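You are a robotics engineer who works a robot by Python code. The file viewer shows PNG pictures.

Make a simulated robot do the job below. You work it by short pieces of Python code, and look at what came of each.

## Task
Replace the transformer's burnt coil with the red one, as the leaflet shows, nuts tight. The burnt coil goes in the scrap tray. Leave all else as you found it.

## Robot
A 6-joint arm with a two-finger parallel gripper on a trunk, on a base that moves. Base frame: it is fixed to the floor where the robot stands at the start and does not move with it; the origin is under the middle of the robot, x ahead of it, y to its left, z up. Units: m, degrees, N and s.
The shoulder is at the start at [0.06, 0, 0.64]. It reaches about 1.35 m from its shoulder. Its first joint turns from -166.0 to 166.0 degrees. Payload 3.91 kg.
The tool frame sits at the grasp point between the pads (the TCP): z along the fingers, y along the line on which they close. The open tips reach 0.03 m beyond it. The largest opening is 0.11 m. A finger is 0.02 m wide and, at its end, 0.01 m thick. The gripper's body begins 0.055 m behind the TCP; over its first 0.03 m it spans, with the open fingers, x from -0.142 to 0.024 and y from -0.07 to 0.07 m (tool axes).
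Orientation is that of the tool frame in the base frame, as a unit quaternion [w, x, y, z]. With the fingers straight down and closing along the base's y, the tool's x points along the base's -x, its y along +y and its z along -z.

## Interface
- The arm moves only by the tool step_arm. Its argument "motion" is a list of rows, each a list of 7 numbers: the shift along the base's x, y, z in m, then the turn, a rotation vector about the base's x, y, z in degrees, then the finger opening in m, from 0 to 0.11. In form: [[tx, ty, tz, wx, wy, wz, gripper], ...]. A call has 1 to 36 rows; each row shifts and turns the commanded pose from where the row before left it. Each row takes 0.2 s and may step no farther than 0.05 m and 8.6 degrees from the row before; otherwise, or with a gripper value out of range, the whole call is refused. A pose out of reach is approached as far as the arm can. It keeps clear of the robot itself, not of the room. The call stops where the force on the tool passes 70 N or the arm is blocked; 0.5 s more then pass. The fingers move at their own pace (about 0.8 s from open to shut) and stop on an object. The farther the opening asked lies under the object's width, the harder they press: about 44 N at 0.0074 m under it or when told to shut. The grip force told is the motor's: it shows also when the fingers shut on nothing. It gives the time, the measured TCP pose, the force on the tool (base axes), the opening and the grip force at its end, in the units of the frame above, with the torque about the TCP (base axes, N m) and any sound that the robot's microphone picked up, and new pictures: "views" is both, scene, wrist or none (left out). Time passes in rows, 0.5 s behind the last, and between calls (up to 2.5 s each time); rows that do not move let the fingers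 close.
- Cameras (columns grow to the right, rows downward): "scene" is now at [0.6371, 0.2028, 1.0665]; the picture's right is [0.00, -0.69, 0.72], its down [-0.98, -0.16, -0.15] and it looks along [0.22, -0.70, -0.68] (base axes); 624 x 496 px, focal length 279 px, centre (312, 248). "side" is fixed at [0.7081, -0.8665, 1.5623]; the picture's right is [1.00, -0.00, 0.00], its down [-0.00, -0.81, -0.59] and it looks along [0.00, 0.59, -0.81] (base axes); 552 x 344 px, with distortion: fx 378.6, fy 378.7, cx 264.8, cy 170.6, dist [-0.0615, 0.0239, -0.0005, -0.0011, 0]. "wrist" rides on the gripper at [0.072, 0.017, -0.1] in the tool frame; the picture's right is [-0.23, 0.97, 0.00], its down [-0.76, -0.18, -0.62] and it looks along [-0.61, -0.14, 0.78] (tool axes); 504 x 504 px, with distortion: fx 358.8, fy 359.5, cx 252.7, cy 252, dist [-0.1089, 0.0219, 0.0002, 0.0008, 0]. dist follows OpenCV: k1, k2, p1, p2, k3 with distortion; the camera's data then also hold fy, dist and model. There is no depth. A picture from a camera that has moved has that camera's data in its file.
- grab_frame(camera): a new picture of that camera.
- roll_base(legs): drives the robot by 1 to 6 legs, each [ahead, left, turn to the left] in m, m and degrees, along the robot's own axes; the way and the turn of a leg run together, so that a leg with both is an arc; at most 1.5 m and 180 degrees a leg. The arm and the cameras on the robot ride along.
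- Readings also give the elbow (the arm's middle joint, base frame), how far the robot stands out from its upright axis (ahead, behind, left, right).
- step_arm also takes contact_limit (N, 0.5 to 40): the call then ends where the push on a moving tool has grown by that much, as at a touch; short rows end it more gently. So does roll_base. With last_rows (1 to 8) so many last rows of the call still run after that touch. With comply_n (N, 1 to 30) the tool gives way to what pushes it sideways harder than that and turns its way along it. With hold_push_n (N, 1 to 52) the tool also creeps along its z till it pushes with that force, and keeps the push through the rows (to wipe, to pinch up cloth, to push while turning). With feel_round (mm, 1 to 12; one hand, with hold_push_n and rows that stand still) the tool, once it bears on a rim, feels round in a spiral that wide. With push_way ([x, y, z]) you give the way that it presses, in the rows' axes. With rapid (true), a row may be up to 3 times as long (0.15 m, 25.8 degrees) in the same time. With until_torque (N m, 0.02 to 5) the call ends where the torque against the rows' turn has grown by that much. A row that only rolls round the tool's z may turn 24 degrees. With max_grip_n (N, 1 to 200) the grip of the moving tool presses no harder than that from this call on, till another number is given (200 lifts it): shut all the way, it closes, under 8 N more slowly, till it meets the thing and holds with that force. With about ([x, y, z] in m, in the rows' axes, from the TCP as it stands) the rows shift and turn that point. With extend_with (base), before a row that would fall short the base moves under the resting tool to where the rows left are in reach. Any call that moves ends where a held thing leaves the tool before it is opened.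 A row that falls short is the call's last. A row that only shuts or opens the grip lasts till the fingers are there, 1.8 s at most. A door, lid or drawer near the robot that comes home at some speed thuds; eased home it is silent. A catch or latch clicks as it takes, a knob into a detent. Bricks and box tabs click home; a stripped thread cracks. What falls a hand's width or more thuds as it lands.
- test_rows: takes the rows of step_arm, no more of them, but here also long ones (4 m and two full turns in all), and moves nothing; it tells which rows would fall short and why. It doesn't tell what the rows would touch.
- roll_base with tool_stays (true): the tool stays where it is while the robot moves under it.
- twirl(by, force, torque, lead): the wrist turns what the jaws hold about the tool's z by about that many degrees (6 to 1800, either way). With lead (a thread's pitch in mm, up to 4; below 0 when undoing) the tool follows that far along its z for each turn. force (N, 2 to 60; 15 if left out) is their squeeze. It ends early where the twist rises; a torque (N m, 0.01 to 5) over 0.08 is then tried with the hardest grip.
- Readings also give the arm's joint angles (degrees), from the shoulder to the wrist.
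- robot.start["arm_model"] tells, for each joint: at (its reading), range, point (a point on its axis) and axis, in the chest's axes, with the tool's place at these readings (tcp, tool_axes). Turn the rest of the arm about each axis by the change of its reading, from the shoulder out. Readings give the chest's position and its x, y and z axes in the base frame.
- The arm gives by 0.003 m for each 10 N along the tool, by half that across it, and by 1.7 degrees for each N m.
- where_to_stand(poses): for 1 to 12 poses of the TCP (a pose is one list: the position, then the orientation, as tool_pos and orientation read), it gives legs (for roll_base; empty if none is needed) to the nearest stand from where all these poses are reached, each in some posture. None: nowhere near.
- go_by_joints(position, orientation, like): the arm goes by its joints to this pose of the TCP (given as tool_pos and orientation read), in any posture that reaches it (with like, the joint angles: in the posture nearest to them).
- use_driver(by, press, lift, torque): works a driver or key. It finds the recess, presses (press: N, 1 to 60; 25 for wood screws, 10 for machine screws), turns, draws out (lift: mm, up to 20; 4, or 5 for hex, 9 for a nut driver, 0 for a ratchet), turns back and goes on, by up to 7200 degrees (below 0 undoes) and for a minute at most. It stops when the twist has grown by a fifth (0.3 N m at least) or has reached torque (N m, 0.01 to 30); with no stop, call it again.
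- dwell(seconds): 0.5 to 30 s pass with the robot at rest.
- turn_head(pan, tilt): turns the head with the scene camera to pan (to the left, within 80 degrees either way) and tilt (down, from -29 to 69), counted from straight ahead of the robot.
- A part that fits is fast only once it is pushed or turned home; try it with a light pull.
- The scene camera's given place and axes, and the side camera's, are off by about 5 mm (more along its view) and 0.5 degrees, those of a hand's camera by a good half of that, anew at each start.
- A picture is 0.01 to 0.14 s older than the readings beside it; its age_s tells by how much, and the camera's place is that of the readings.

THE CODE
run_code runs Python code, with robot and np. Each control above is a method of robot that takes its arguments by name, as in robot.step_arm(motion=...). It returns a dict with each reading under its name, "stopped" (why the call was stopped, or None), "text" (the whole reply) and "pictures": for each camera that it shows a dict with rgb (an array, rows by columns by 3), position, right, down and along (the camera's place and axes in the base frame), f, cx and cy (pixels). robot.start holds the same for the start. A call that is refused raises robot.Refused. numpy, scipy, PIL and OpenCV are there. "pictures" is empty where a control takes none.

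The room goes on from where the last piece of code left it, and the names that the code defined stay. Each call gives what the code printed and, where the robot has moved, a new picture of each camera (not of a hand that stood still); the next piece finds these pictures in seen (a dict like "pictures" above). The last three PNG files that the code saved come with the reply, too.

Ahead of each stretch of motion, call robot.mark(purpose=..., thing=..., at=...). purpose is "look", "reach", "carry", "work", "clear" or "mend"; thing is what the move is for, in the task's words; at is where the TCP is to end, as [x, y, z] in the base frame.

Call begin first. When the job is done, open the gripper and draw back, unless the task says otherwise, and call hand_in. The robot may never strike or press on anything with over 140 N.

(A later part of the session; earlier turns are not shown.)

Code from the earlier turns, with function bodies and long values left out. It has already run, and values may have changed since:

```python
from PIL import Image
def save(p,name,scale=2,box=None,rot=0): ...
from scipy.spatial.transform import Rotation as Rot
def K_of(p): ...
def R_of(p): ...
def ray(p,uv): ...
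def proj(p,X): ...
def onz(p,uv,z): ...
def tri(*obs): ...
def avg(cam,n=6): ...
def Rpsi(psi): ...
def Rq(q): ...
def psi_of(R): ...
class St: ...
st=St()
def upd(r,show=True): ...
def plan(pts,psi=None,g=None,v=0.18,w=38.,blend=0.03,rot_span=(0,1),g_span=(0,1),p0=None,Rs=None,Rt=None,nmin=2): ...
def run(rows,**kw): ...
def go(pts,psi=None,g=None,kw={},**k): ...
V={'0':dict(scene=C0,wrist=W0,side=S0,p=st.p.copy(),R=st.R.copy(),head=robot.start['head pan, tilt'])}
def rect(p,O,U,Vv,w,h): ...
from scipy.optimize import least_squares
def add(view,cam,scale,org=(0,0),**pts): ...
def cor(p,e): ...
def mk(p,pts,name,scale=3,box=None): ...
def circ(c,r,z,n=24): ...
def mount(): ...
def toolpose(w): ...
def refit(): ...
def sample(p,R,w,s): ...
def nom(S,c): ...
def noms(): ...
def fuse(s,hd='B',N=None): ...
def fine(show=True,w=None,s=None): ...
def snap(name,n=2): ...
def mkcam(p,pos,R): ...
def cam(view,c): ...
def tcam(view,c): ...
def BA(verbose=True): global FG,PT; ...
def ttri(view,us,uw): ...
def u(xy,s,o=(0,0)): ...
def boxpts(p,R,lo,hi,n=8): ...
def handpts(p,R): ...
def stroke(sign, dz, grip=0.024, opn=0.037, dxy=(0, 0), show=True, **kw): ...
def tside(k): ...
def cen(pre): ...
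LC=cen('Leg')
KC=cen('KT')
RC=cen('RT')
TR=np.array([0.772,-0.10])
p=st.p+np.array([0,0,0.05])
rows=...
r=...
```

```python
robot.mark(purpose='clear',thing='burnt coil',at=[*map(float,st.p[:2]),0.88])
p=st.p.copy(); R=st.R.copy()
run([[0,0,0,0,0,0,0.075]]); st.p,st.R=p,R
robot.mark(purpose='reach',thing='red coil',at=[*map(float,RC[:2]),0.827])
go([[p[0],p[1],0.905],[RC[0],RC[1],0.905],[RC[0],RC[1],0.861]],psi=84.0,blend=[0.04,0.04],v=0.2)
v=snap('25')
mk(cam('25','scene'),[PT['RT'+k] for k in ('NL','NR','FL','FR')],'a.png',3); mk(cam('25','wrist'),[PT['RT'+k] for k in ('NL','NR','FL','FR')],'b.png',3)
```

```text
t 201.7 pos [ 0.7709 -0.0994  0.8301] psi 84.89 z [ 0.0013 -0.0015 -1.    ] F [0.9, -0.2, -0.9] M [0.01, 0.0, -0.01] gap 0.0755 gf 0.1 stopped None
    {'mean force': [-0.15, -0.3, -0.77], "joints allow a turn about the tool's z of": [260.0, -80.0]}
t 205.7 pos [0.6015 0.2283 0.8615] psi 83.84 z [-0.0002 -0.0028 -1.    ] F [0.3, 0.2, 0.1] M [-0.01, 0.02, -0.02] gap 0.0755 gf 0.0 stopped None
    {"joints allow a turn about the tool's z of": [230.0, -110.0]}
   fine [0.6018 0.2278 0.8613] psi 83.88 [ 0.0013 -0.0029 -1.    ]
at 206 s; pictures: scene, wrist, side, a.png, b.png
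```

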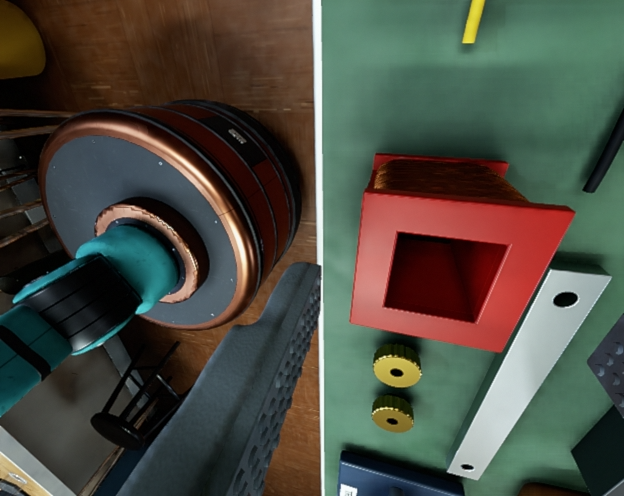

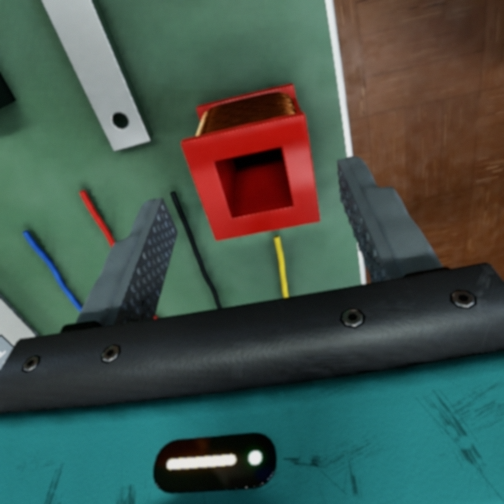

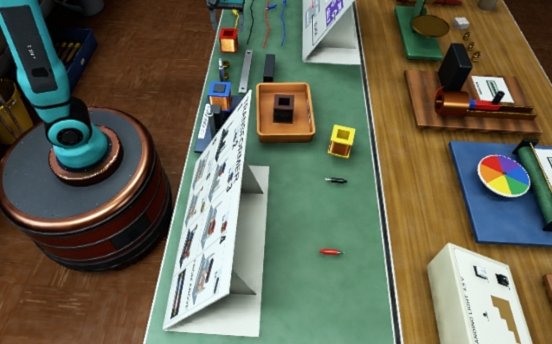

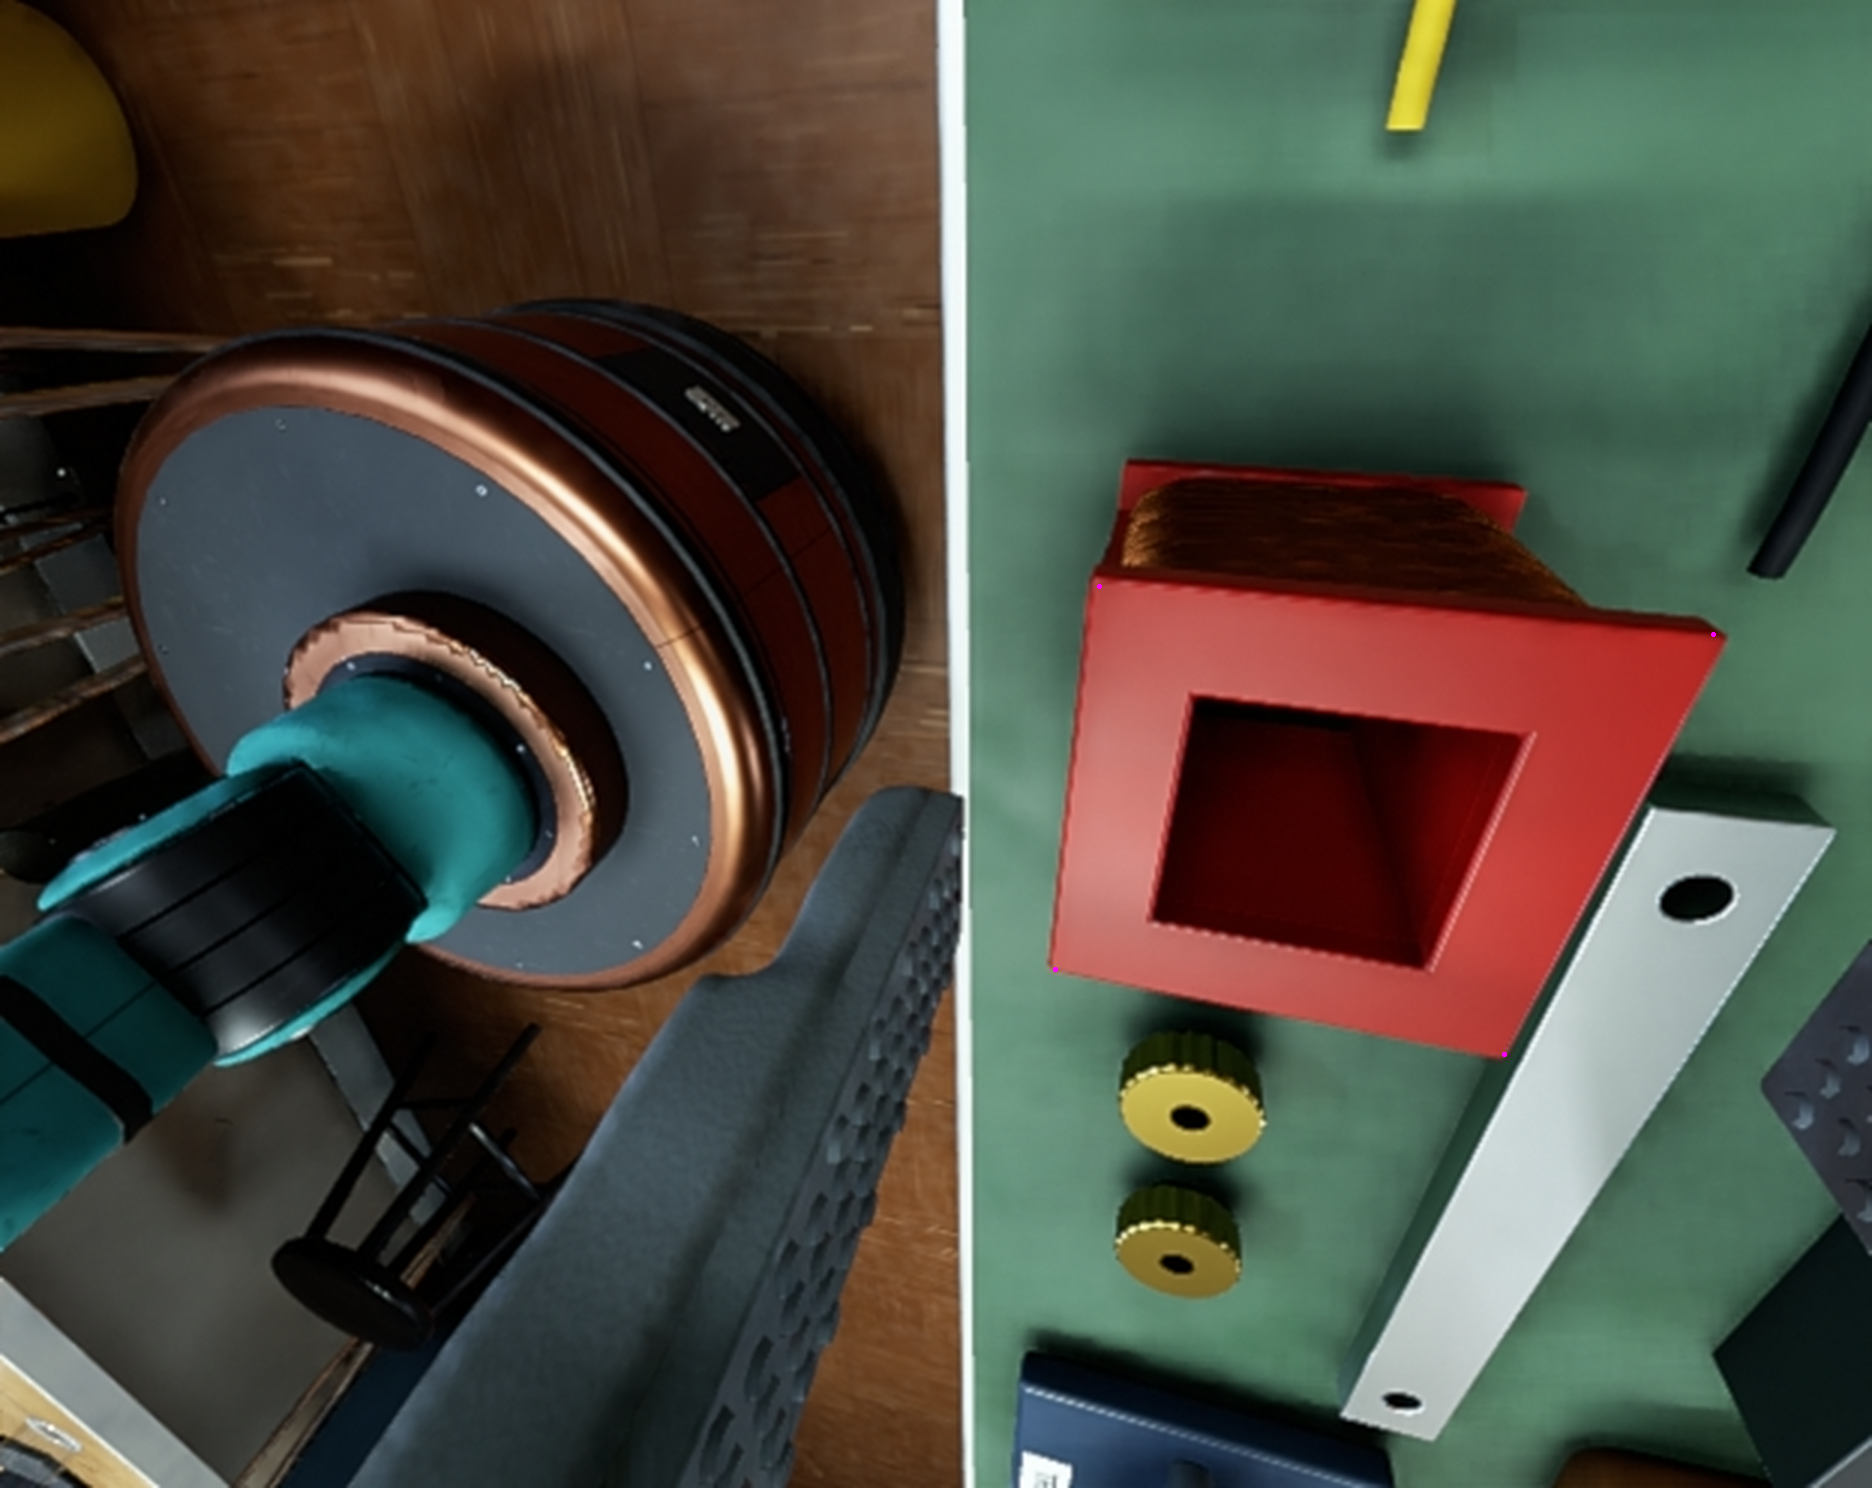

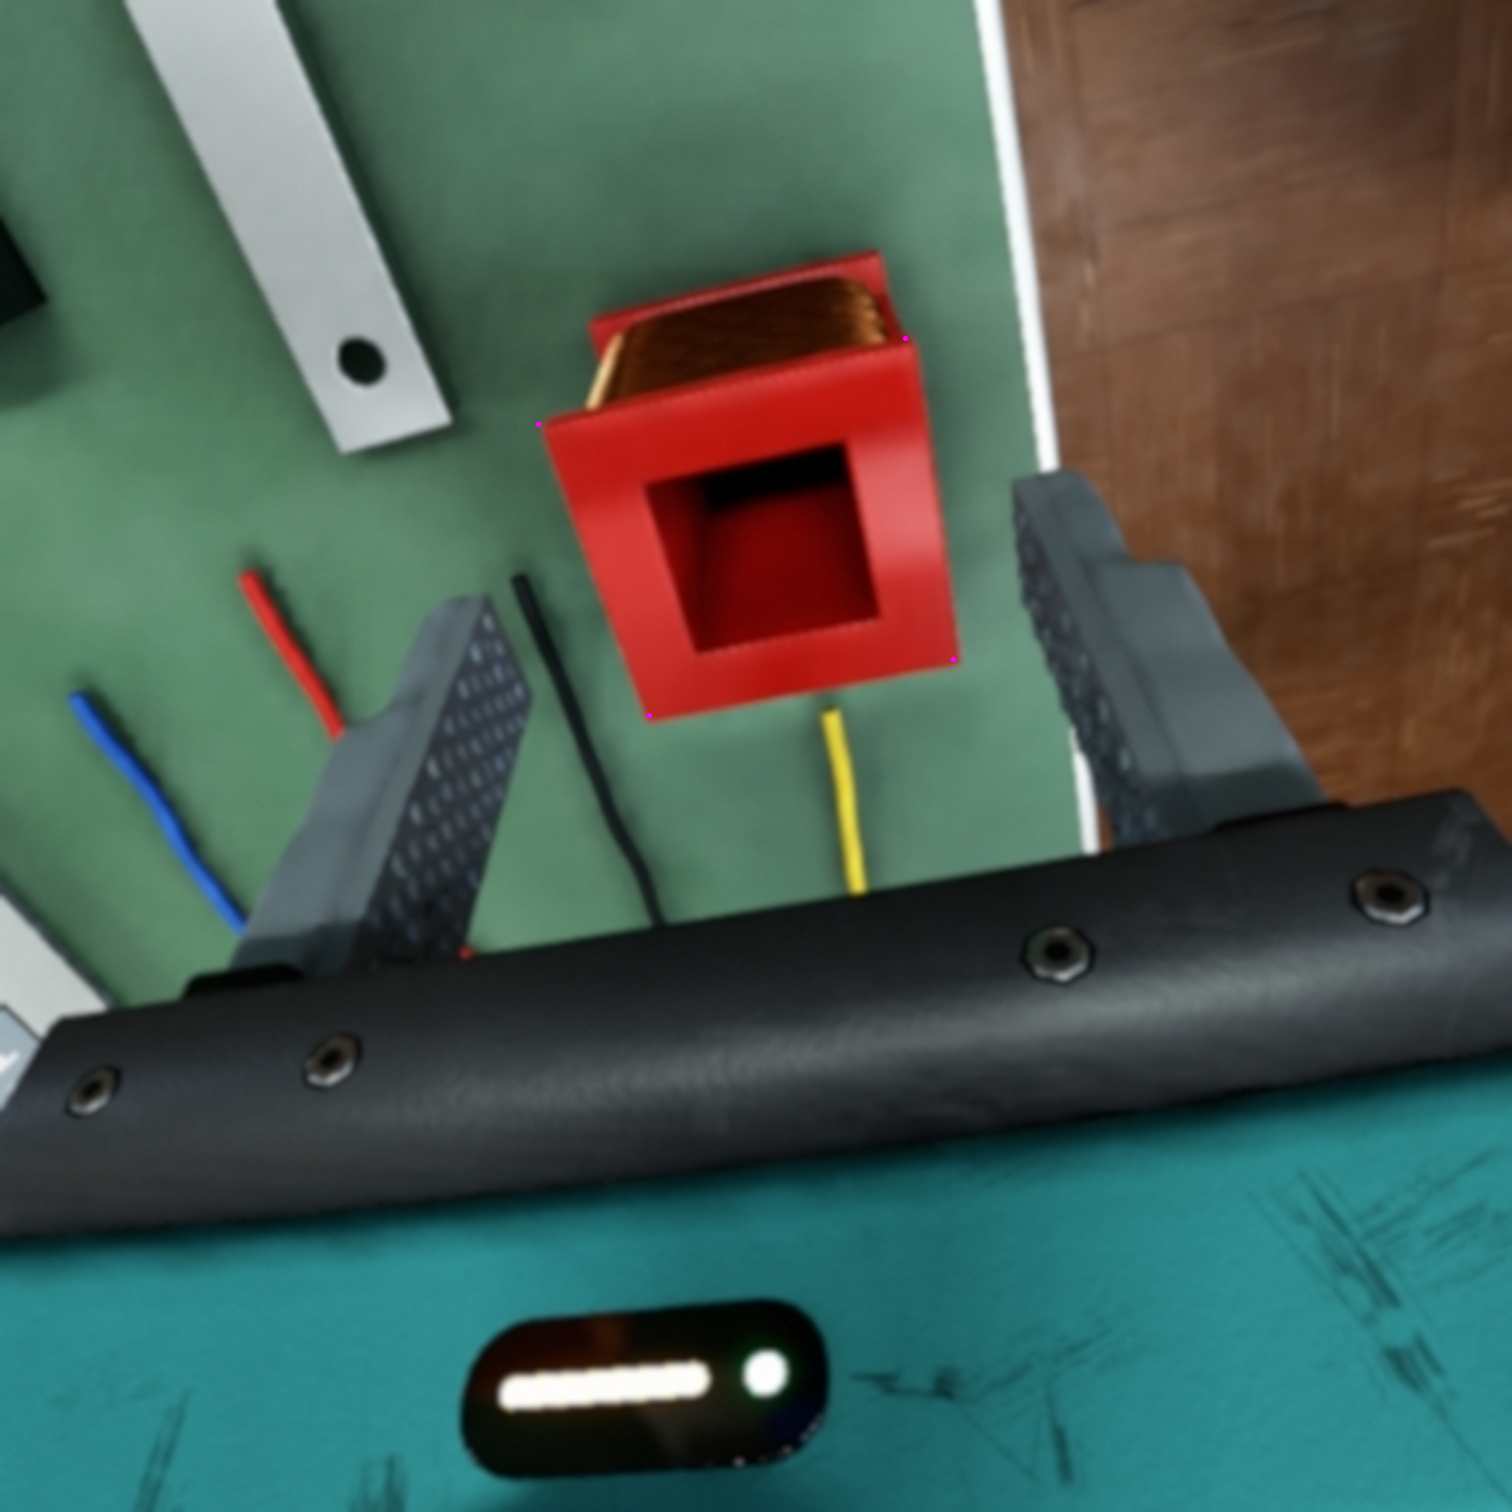

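```python
add('25','scene',3,holeL=(1696,899),holeR=(1402,1400),barFL=(1835,828),nutL=(1189,1117),nutR=(1176,1264),blackw=(1765,574))
add('25','wrist',3,holeL=(361,361),barFL=(343,456),blackw=(519,577),redw=(247,573))
add('17','wrist',3,holeR=(732,799)); add('19','scene',1,holeR=(248,425.7),nutL=(27,232),nutR=(97,343))
r=run([[0,0,-d,0,0,0,g] for d,g in ((0.008,0.075),(0.014,0.075),(0.009,0.07),(0.004,0.066))]); fine()
run([[0,0,0,0,0,0,0.045]]); v=snap('26')
robot.mark(purpose='carry',thing='red coil',at=[*map(float,LC[:2]),0.870])
p=st.p
r=go([[p[0],p[1],1.008],[LC[0],LC[1],1.008],[LC[0],LC[1],0.944]],psi=85.0,blend=[0.13,0.035],v=0.17)
if not r['stopped']: run([[0,0,-0.004,0,0,0,st.g],[0,0,-0.003,0,0,0,st.g],[0,0,-0.001,0,0,0,st.g]])
v=snap('27')
def sq(c,h,z,psi=85.0,n=6):
    R=Rpsi(psi)[:2,:2]; return [[*(np.array(c[:2])+R@np.array(q)),z] for t in np.linspace(-h,h,n) for q in ((t,h),(t,-h),(h,t),(-h,t))]
mk(cam('27','scene'),sq(LC,0.015,0.8663),'a.png',3); mk(cam('27','wrist'),sq(LC,0.015,0.8663),'b.png',3)
Image.fromarray(np.clip(np.hstack([np.stack([V['27'][c]['rgb'][100:480,a:b,0],V['23'][c]['rgb'][100:480,a:b,0]*2.5,V['23'][c]['rgb'][100:480,a:b,0]*2.5],-1) for c,a,b in (('scene',324,624),('wrist',140,360))]),0,255).astype(np.uint8)).resize((520*3,380*3),Image.LANCZOS).save('c.png')
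```

```text
t 207.1 pos [0.6014 0.2293 0.8275] psi 83.92 z [ 0.0015  0.0013 -1.    ] F [-0.3, 0.4, -0.5] M [0.01, -0.02, 0.02] gap 0.0655 gf 0.0 stopped None
    {"joints allow a turn about the tool's z of": [230.0, -110.0]}
   fine [0.6017 0.2288 0.8269] psi 83.90 [ 0.0008  0.0008 -1.    ]
t 207.6 pos [0.6013 0.2294 0.8274] psi 83.92 z [ 0.0015  0.0013 -1.    ] F [0.9, 0.0, 0.7] M [0.02, -0.09, 0.01] gap 0.0556 gf 44.3 stopped None
    {'mean force': [-0.09, 0.37, 0.45], "joints allow a turn about the tool's z of": [230.0, -110.0]}
   fine [0.6015 0.2289 0.8268] psi 83.91 [ 0.0019  0.0007 -1.    ]
t 212.9 pos [ 0.5909 -0.1697  0.944 ] psi 84.97 z [-0.003  -0.0027 -1.    ] F [-0.1, 0.7, -2.3] M [0.0, -0.05, 0.02] gap 0.0556 gf 44.5 stopped None
    {"joints allow a turn about the tool's z of": [270.0, -70.0]}
t 213.8 pos [ 0.5897 -0.1714  0.9369] psi 84.97 z [-0.003  -0.0027 -1.    ] F [0.2, 1.9, -2.3] M [0.0, 0.02, -0.02] gap 0.0556 gf 43.7 stopped None
    {"joints allow a turn about the tool's z of": [270.0, -70.0]}
   fine [ 0.5902 -0.1709  0.9367] psi 84.97 [-0.0027 -0.002  -1.    ]
at 214 s; pictures: scene, wrist, side, a.png, b.png, c.png
```

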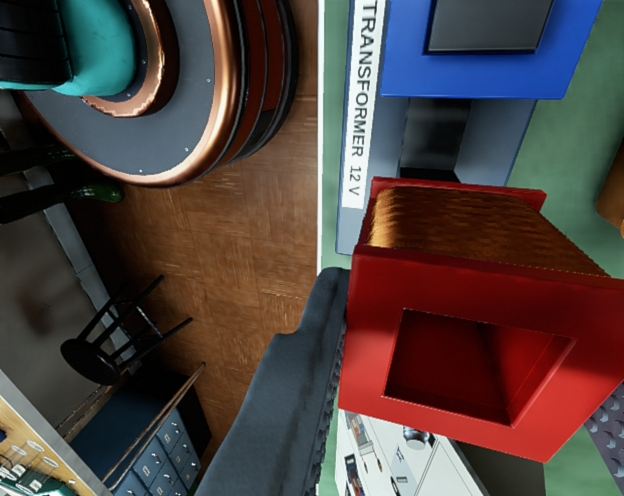

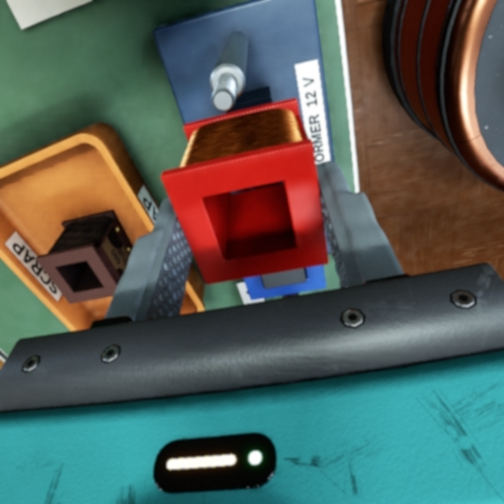

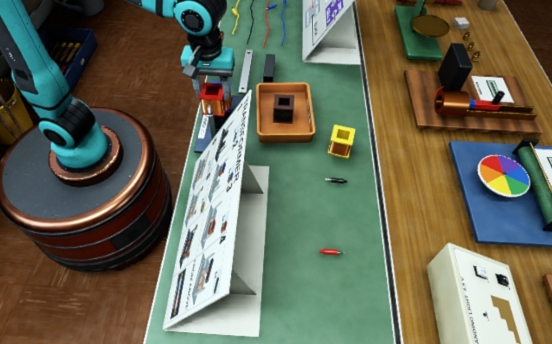

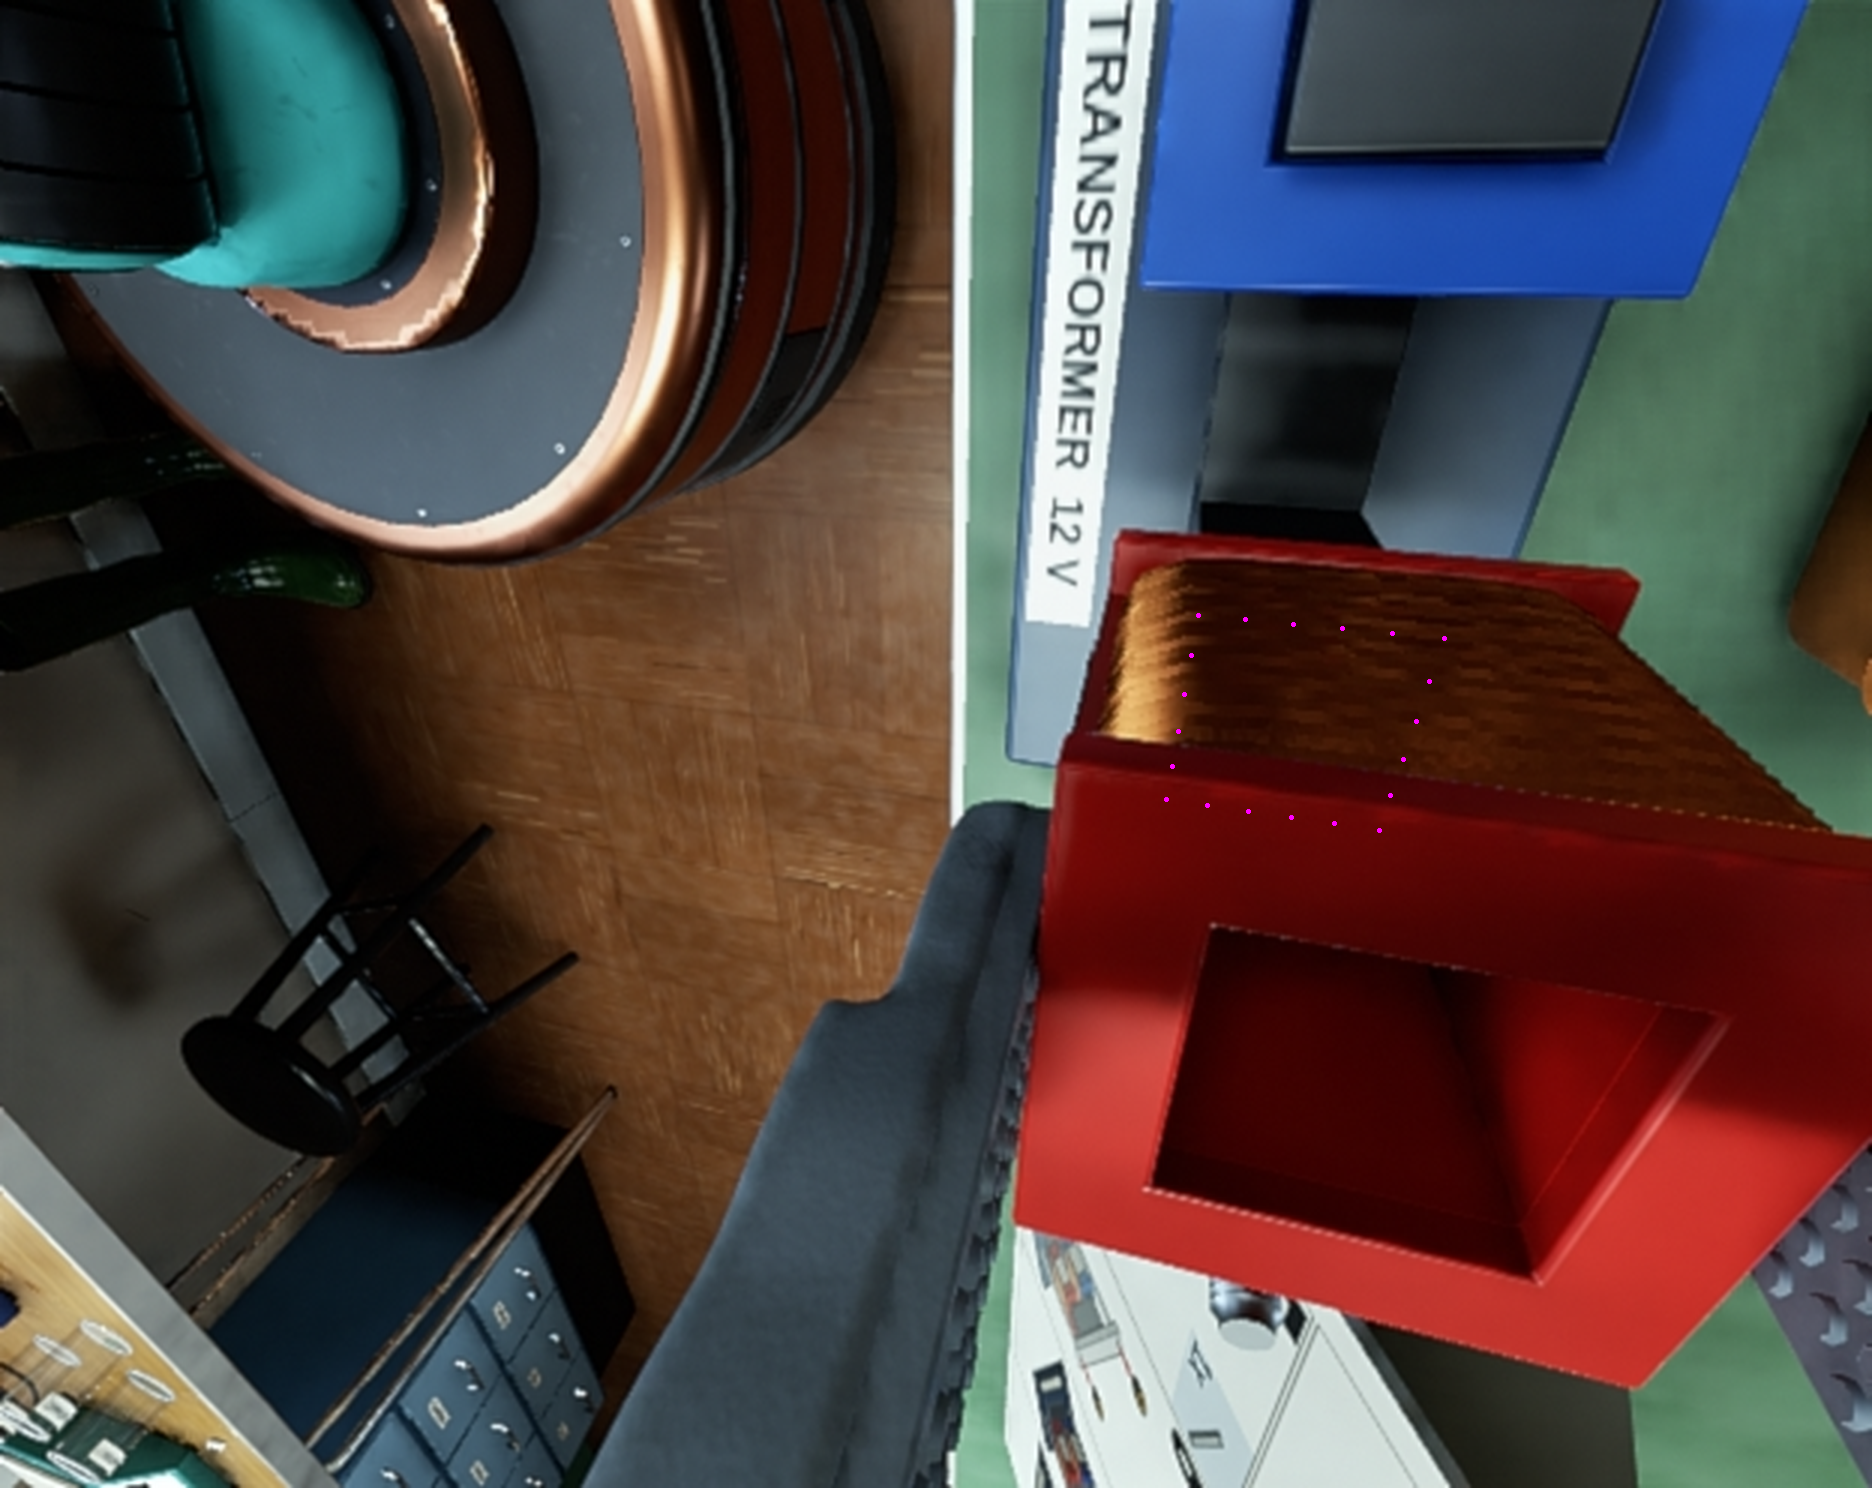

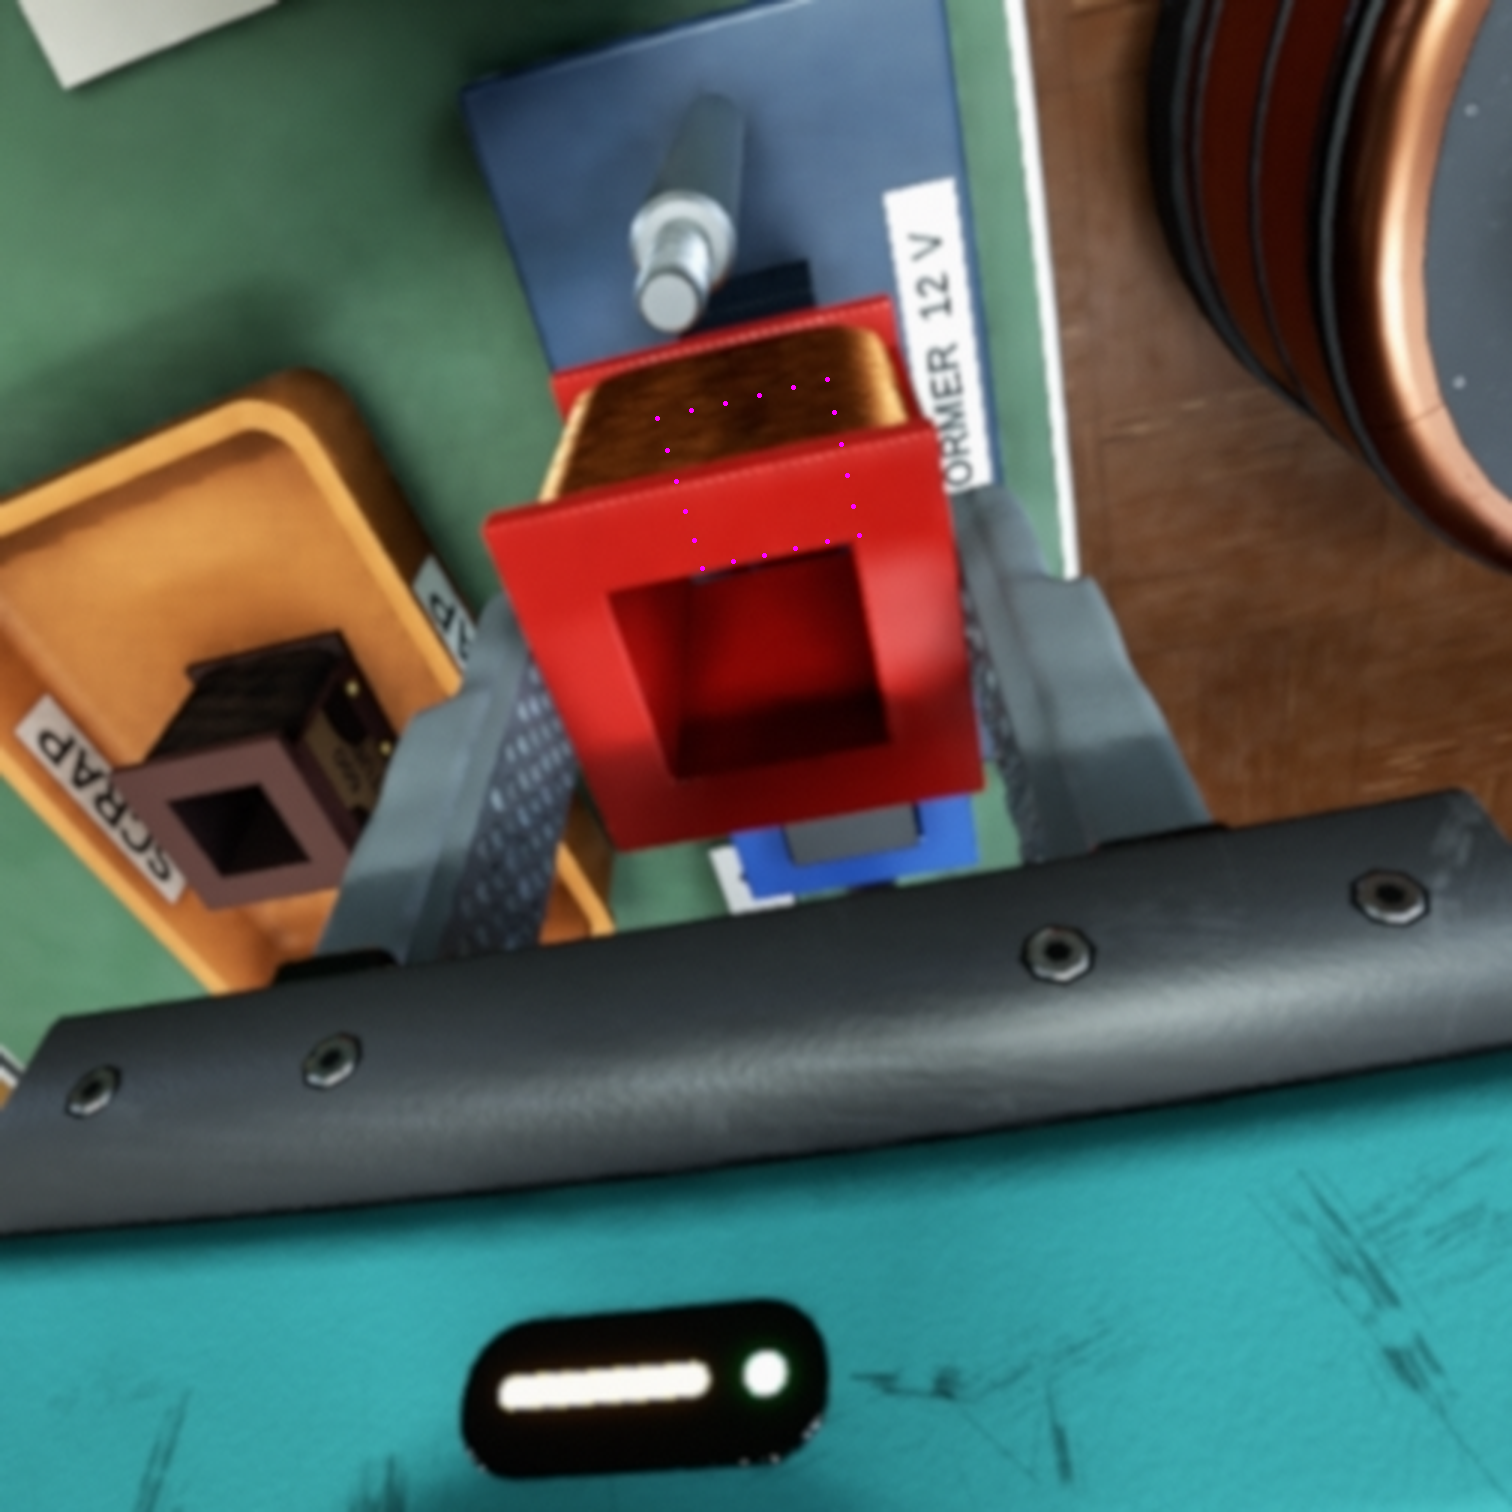

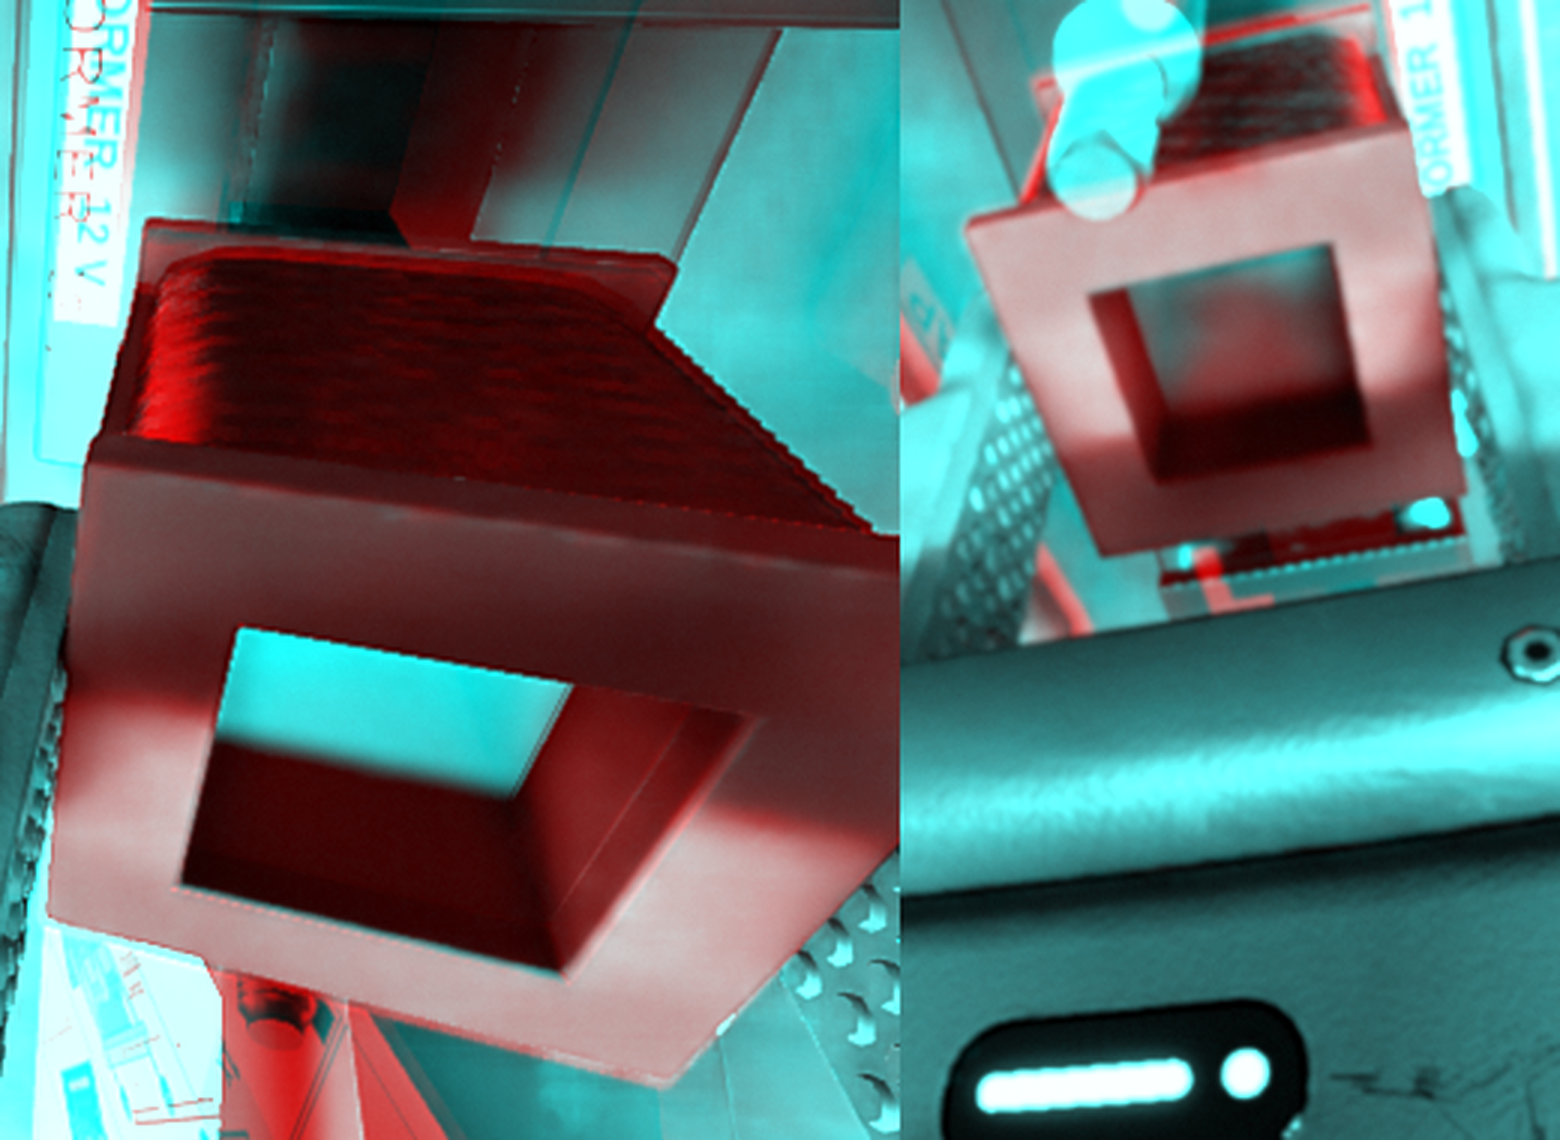

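```python
add('27','wrist',3,studR=(668,303),LabNR=(953,178),LabFR=(884,193),foot=(66,91))
add('27','scene',3,BTNR=(1139,290),BTFR=(1688,298),LabNR=(1026,620),LabFR=(1089,627))
BA(['Leg','stud','hole','nut']); LC=cen('Leg'); print(V['27']['p'],V['27']['R'][:,2])
def fitcoil(view,obs):
    def res(x):
        R=Rot.from_rotvec(x[3:6]).as_matrix(); a,h,b=x[6:9]; out=[]
        for c,name,uv in obs:
            sx=1 if name[2]=='R' else -1; sy=1 if name[1]=='N' else -1
            q={'T':[sx*a,sy*a,0],'H':[sx*b,sy*b,0],'B':[sx*a,sy*a,h]}[name[0]]
            out.append(proj(tcam(view,c),x[:3]+R@np.array(q))[0]-np.array(uv)/3)
        return np.r_[np.ravel(out),(h-0.056)/0.001]
    s=least_squares(res,[0,0,0.008,0,0,0,0.028,0.056,0.016],x_scale=0.001); x=s.x
    R=Rot.from_rotvec(x[3:6]).as_matrix(); bot=x[:3]+R@np.array([0,0,x[7]])
    print('top',x[:3],'rot',np.degrees(x[3:6]),'dims',x[6:],'bottom',bot,'res',np.round(s.fun,1))
    v=V[view]; print('world top',v['p']+v['R']@x[:3],'bottom',v['p']+v['R']@bot); return x[:3],R,bot
obs=[('scene','BNL',(1119,530)),('scene','BFL',(1626,570)),('wrist','BNR',(888,297)),('wrist','BFR',(553,377)),('scene','TNR',(1013,1224)),('scene','TFR',(1641,1388)),('scene','HNL',(1210,925)),('scene','HFL',(1727,1018)),('scene','HNR',(1146,1190)),('scene','HFR',(1540,1284)),('wrist','TFR',(484,532)),('wrist','TNR',(938,432)),('wrist','TNL',(985,790)),('wrist','TFL',(620,851))]
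ct,cR,cb=fitcoil('27',obs)
Image.fromarray(np.clip(np.hstack([np.stack([V['27'][c]['rgb'][90:470,a:b,1],V['26'][c]['rgb'][90:470,a:b,1],V['26'][c]['rgb'][90:470,a:b,1]],-1)*2 for c,a,b in (('scene',324,624),('wrist',140,360))]),0,255).astype(np.uint8)).resize((520*3,380*3),Image.LANCZOS).save('c.png')
```

```text
scene [ 0.6695  0.8833 -0.0634] [ 0.0385  0.2165 -0.1942] sd [0.2415 0.3886 0.6097]
wrist [ -0.1424   2.1514 -11.3189] [ 0.2495 -0.1077  0.094 ] sd [0.2049 0.512  0.6184]
side [-3.9393  3.1197  5.2451] [-0.2163  0.6397  0.1778] sd [2.6176 2.6412 3.3883]
finger [0.0095 0.0013 0.0295] mounts [ 0.0771  0.0181 -0.1104] [-0.058   0.023  -0.0403]
rms 0.5356813073191712 finger res [ 0.9  1.5  3.2  1.2  1.2  0.8  0.5 -1.6 -0.2 -1.7  1.8 -2.5  0.7 -2.
  0.4  0.   1.  -0.6  4.9 -0.7  4.8 -2.4  1.2  1.5 -0.9  1.2  0.4  0.8
  1.8 -1.4 -0.6 -2.5  0.9 -1.1]
  big ('0', 'scene', 'RTFR') [0.323  2.3769]
  big ('1', 'wrist', 'KTNL') [ 1.6906 -0.5219]
  big ('3', 'scene', 'PFL') [0.4039 1.5615]
  big ('3', 'wrist', 'studL') [ 1.2826 -0.3552]
  big ('3', 'wrist', 'BTNR') [ 1.2788 -0.4022]
  big ('3', 'wrist', 'KTNL') [0.4252 3.2591]
  big ('4', 'wrist', 'studL') [ 2.0131 -0.1393]
  big ('4', 'wrist', 'BarNL') [1.6348 0.5273]
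  big ('6', 'wrist', 'PFL') [-1.321  -0.6503]
  big ('6', 'wrist', 'BTFL') [-1.2215 -1.4103]
  big ('6', 'wrist', 'RTFR') [-0.5274 -1.3214]
  big ('8', 'wrist', 'studR') [ 3.1402 -0.0105]
  big ('8', 'wrist', 'KTNR') [2.7912 0.6433]
  big ('17', 'scene', 'BTFL') [-0.3654 -1.2819]
  big ('17', 'wrist', 'KTNL') [ 0.6925 -1.5435]
  big ('21', 'wrist', 'LegFR') [-1.429   0.4169]
  big ('21', 'wrist', 'KTFR') [-1.4403  0.4992]
LegFL [ 0.6056 -0.1568  0.8664] [0.2 0.3 0.8]
LegFR [ 0.6034 -0.1864  0.8659] [0.3 0.3 0.8]
LegNL [ 0.5763 -0.1543  0.8663] [0.2 0.2 0.8]
LegNR [ 0.5736 -0.1837  0.8657] [0.2 0.3 0.8]
holeL [0.6684 0.1877 0.7702] [0.4 0.4 0.9]
holeR [0.6528 0.0121 0.7704] [0.3 0.5 0.8]
nut9 [ 0.5857 -0.2176  0.9243] [0.3 0.2 0.8]
nutL [0.593  0.125  0.7778] [0.2 0.2 0.8]
nutR [0.5925 0.069  0.778 ] [0.2 0.2 0.8]
studL [ 0.6012 -0.0423  0.9227] [0.2 0.2 0.7]
studR [ 0.5857 -0.2177  0.923 ] [0.2 0.2 0.8]
Leg [ 0.5897 -0.1703  0.8661] len 0.0296 wid 0.0297 psi 85.24 84.98
[ 0.5903 -0.1709  0.9363] [-0.0026 -0.0023 -1.    ]
top [-0.0002 -0.0006  0.0082] rot [-0.0749  0.0505  0.1599] dims [0.0276 0.0567 0.016 ] bottom [-0.0001 -0.0005  0.0649] res [-0.2  0.2  0.4  0.5 -0.2  0.1  0.7 -0.4  0.3  0.8 -0.8  0.6 -0.6  0.2
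  0.2 -0.5  0.4 -0.9 -0.3 -0.5 -0.3 -0.1 -0.9 -0.1 -0.1  0.5 -0.1  1.2
  0.7]
world top [ 0.5909 -0.1708  0.9281] bottom [ 0.5907 -0.171   0.8714]
at 214 s; pictures: c.png
```

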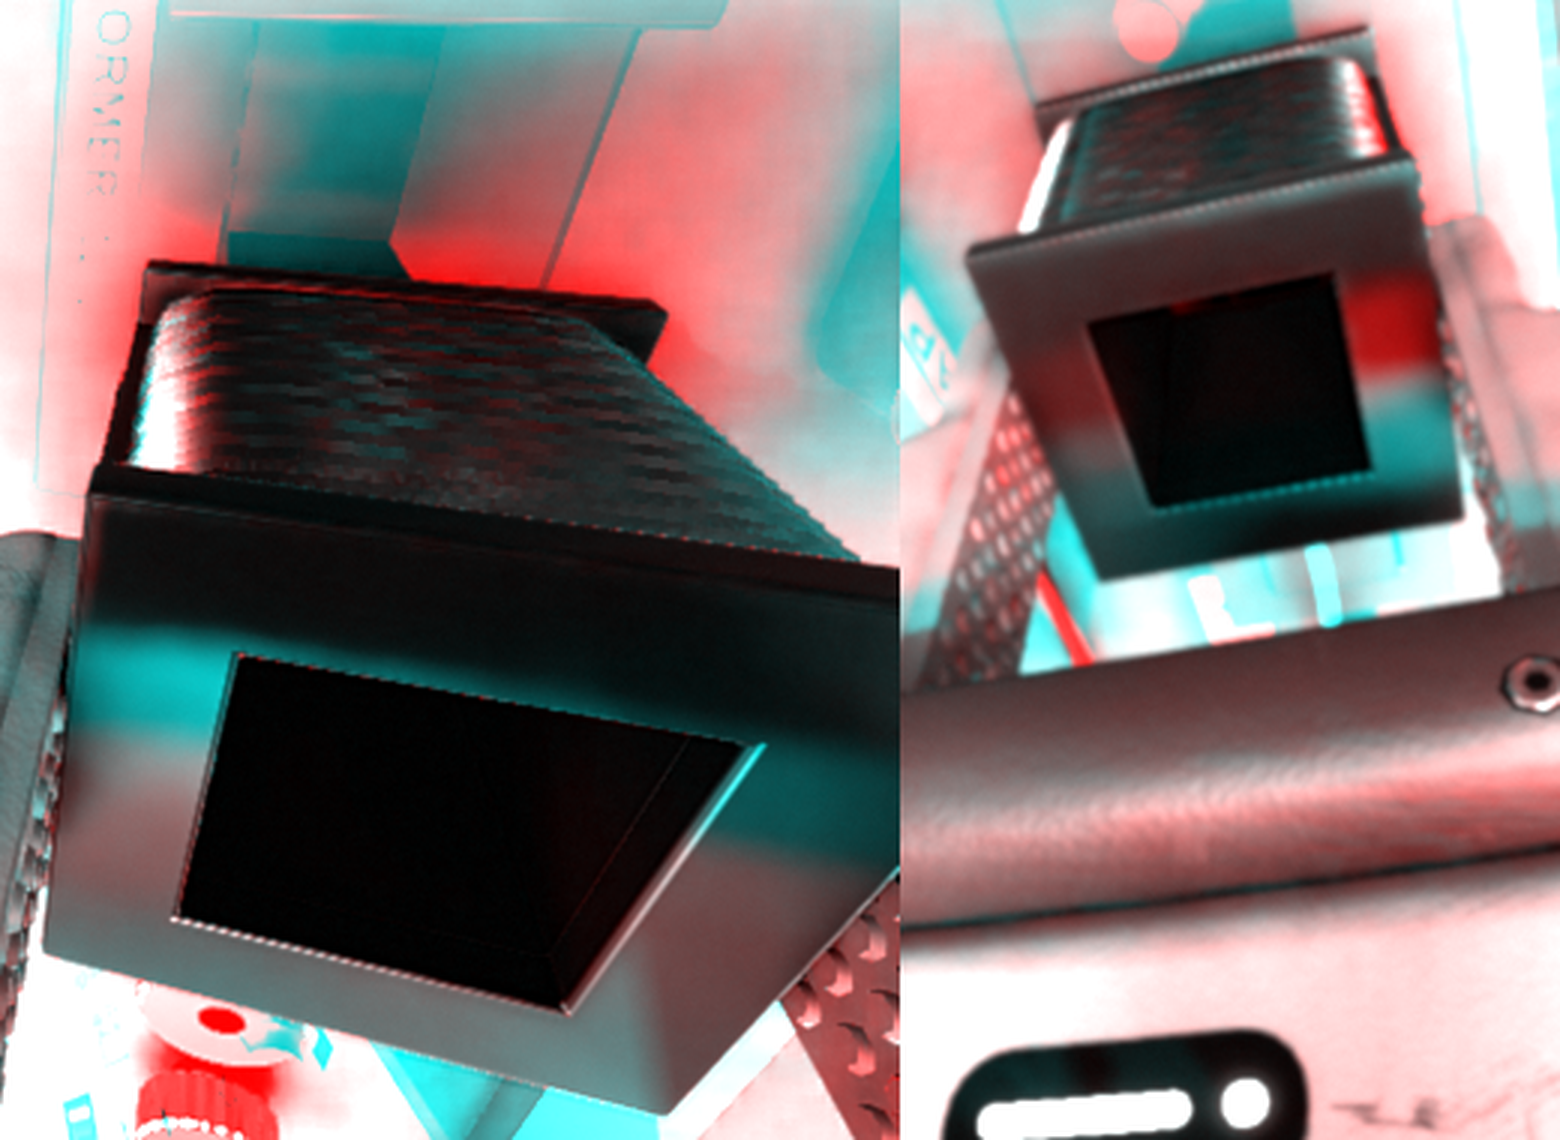

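```python
r=run([[-0.0009,0.0007,-0.001,0,0,0.1,st.g]]+[[0,0,-0.002,0,0,0,st.g]]*4+[[0,0,-0.005,0,0,0,st.g]]*10+[[0,0,-0.002,0,0,0,st.g]]*6,contact_limit=5)
v=snap('28')
mk(v['scene'],[],'a.png',2.5)
```

```text
t 218.5 pos [ 0.5882 -0.1703  0.8717] psi 84.97 z [-0.0015 -0.0014 -1.    ] F [0.5, 0.3, -2.0] M [0.07, -0.01, -0.02] gap 0.0556 gf 44.2 stopped stopped in row 21: the force on the tool changed by as much as was asked; the commanded pose now lies on the row's line, as far along as the tool got
    {"joints allow a turn about the tool's z of": [270.0, -70.0], 'stopped in row 21': "the force on the tool changed by as much as was asked; the commanded pose now lies on the row's line, as far along as the tool got"}
   fine [ 0.5883 -0.1705  0.8708] psi 85.01 [-0.0014 -0.0001 -1.    ]
at 219 s; pictures: scene, wrist, side, a.png
```

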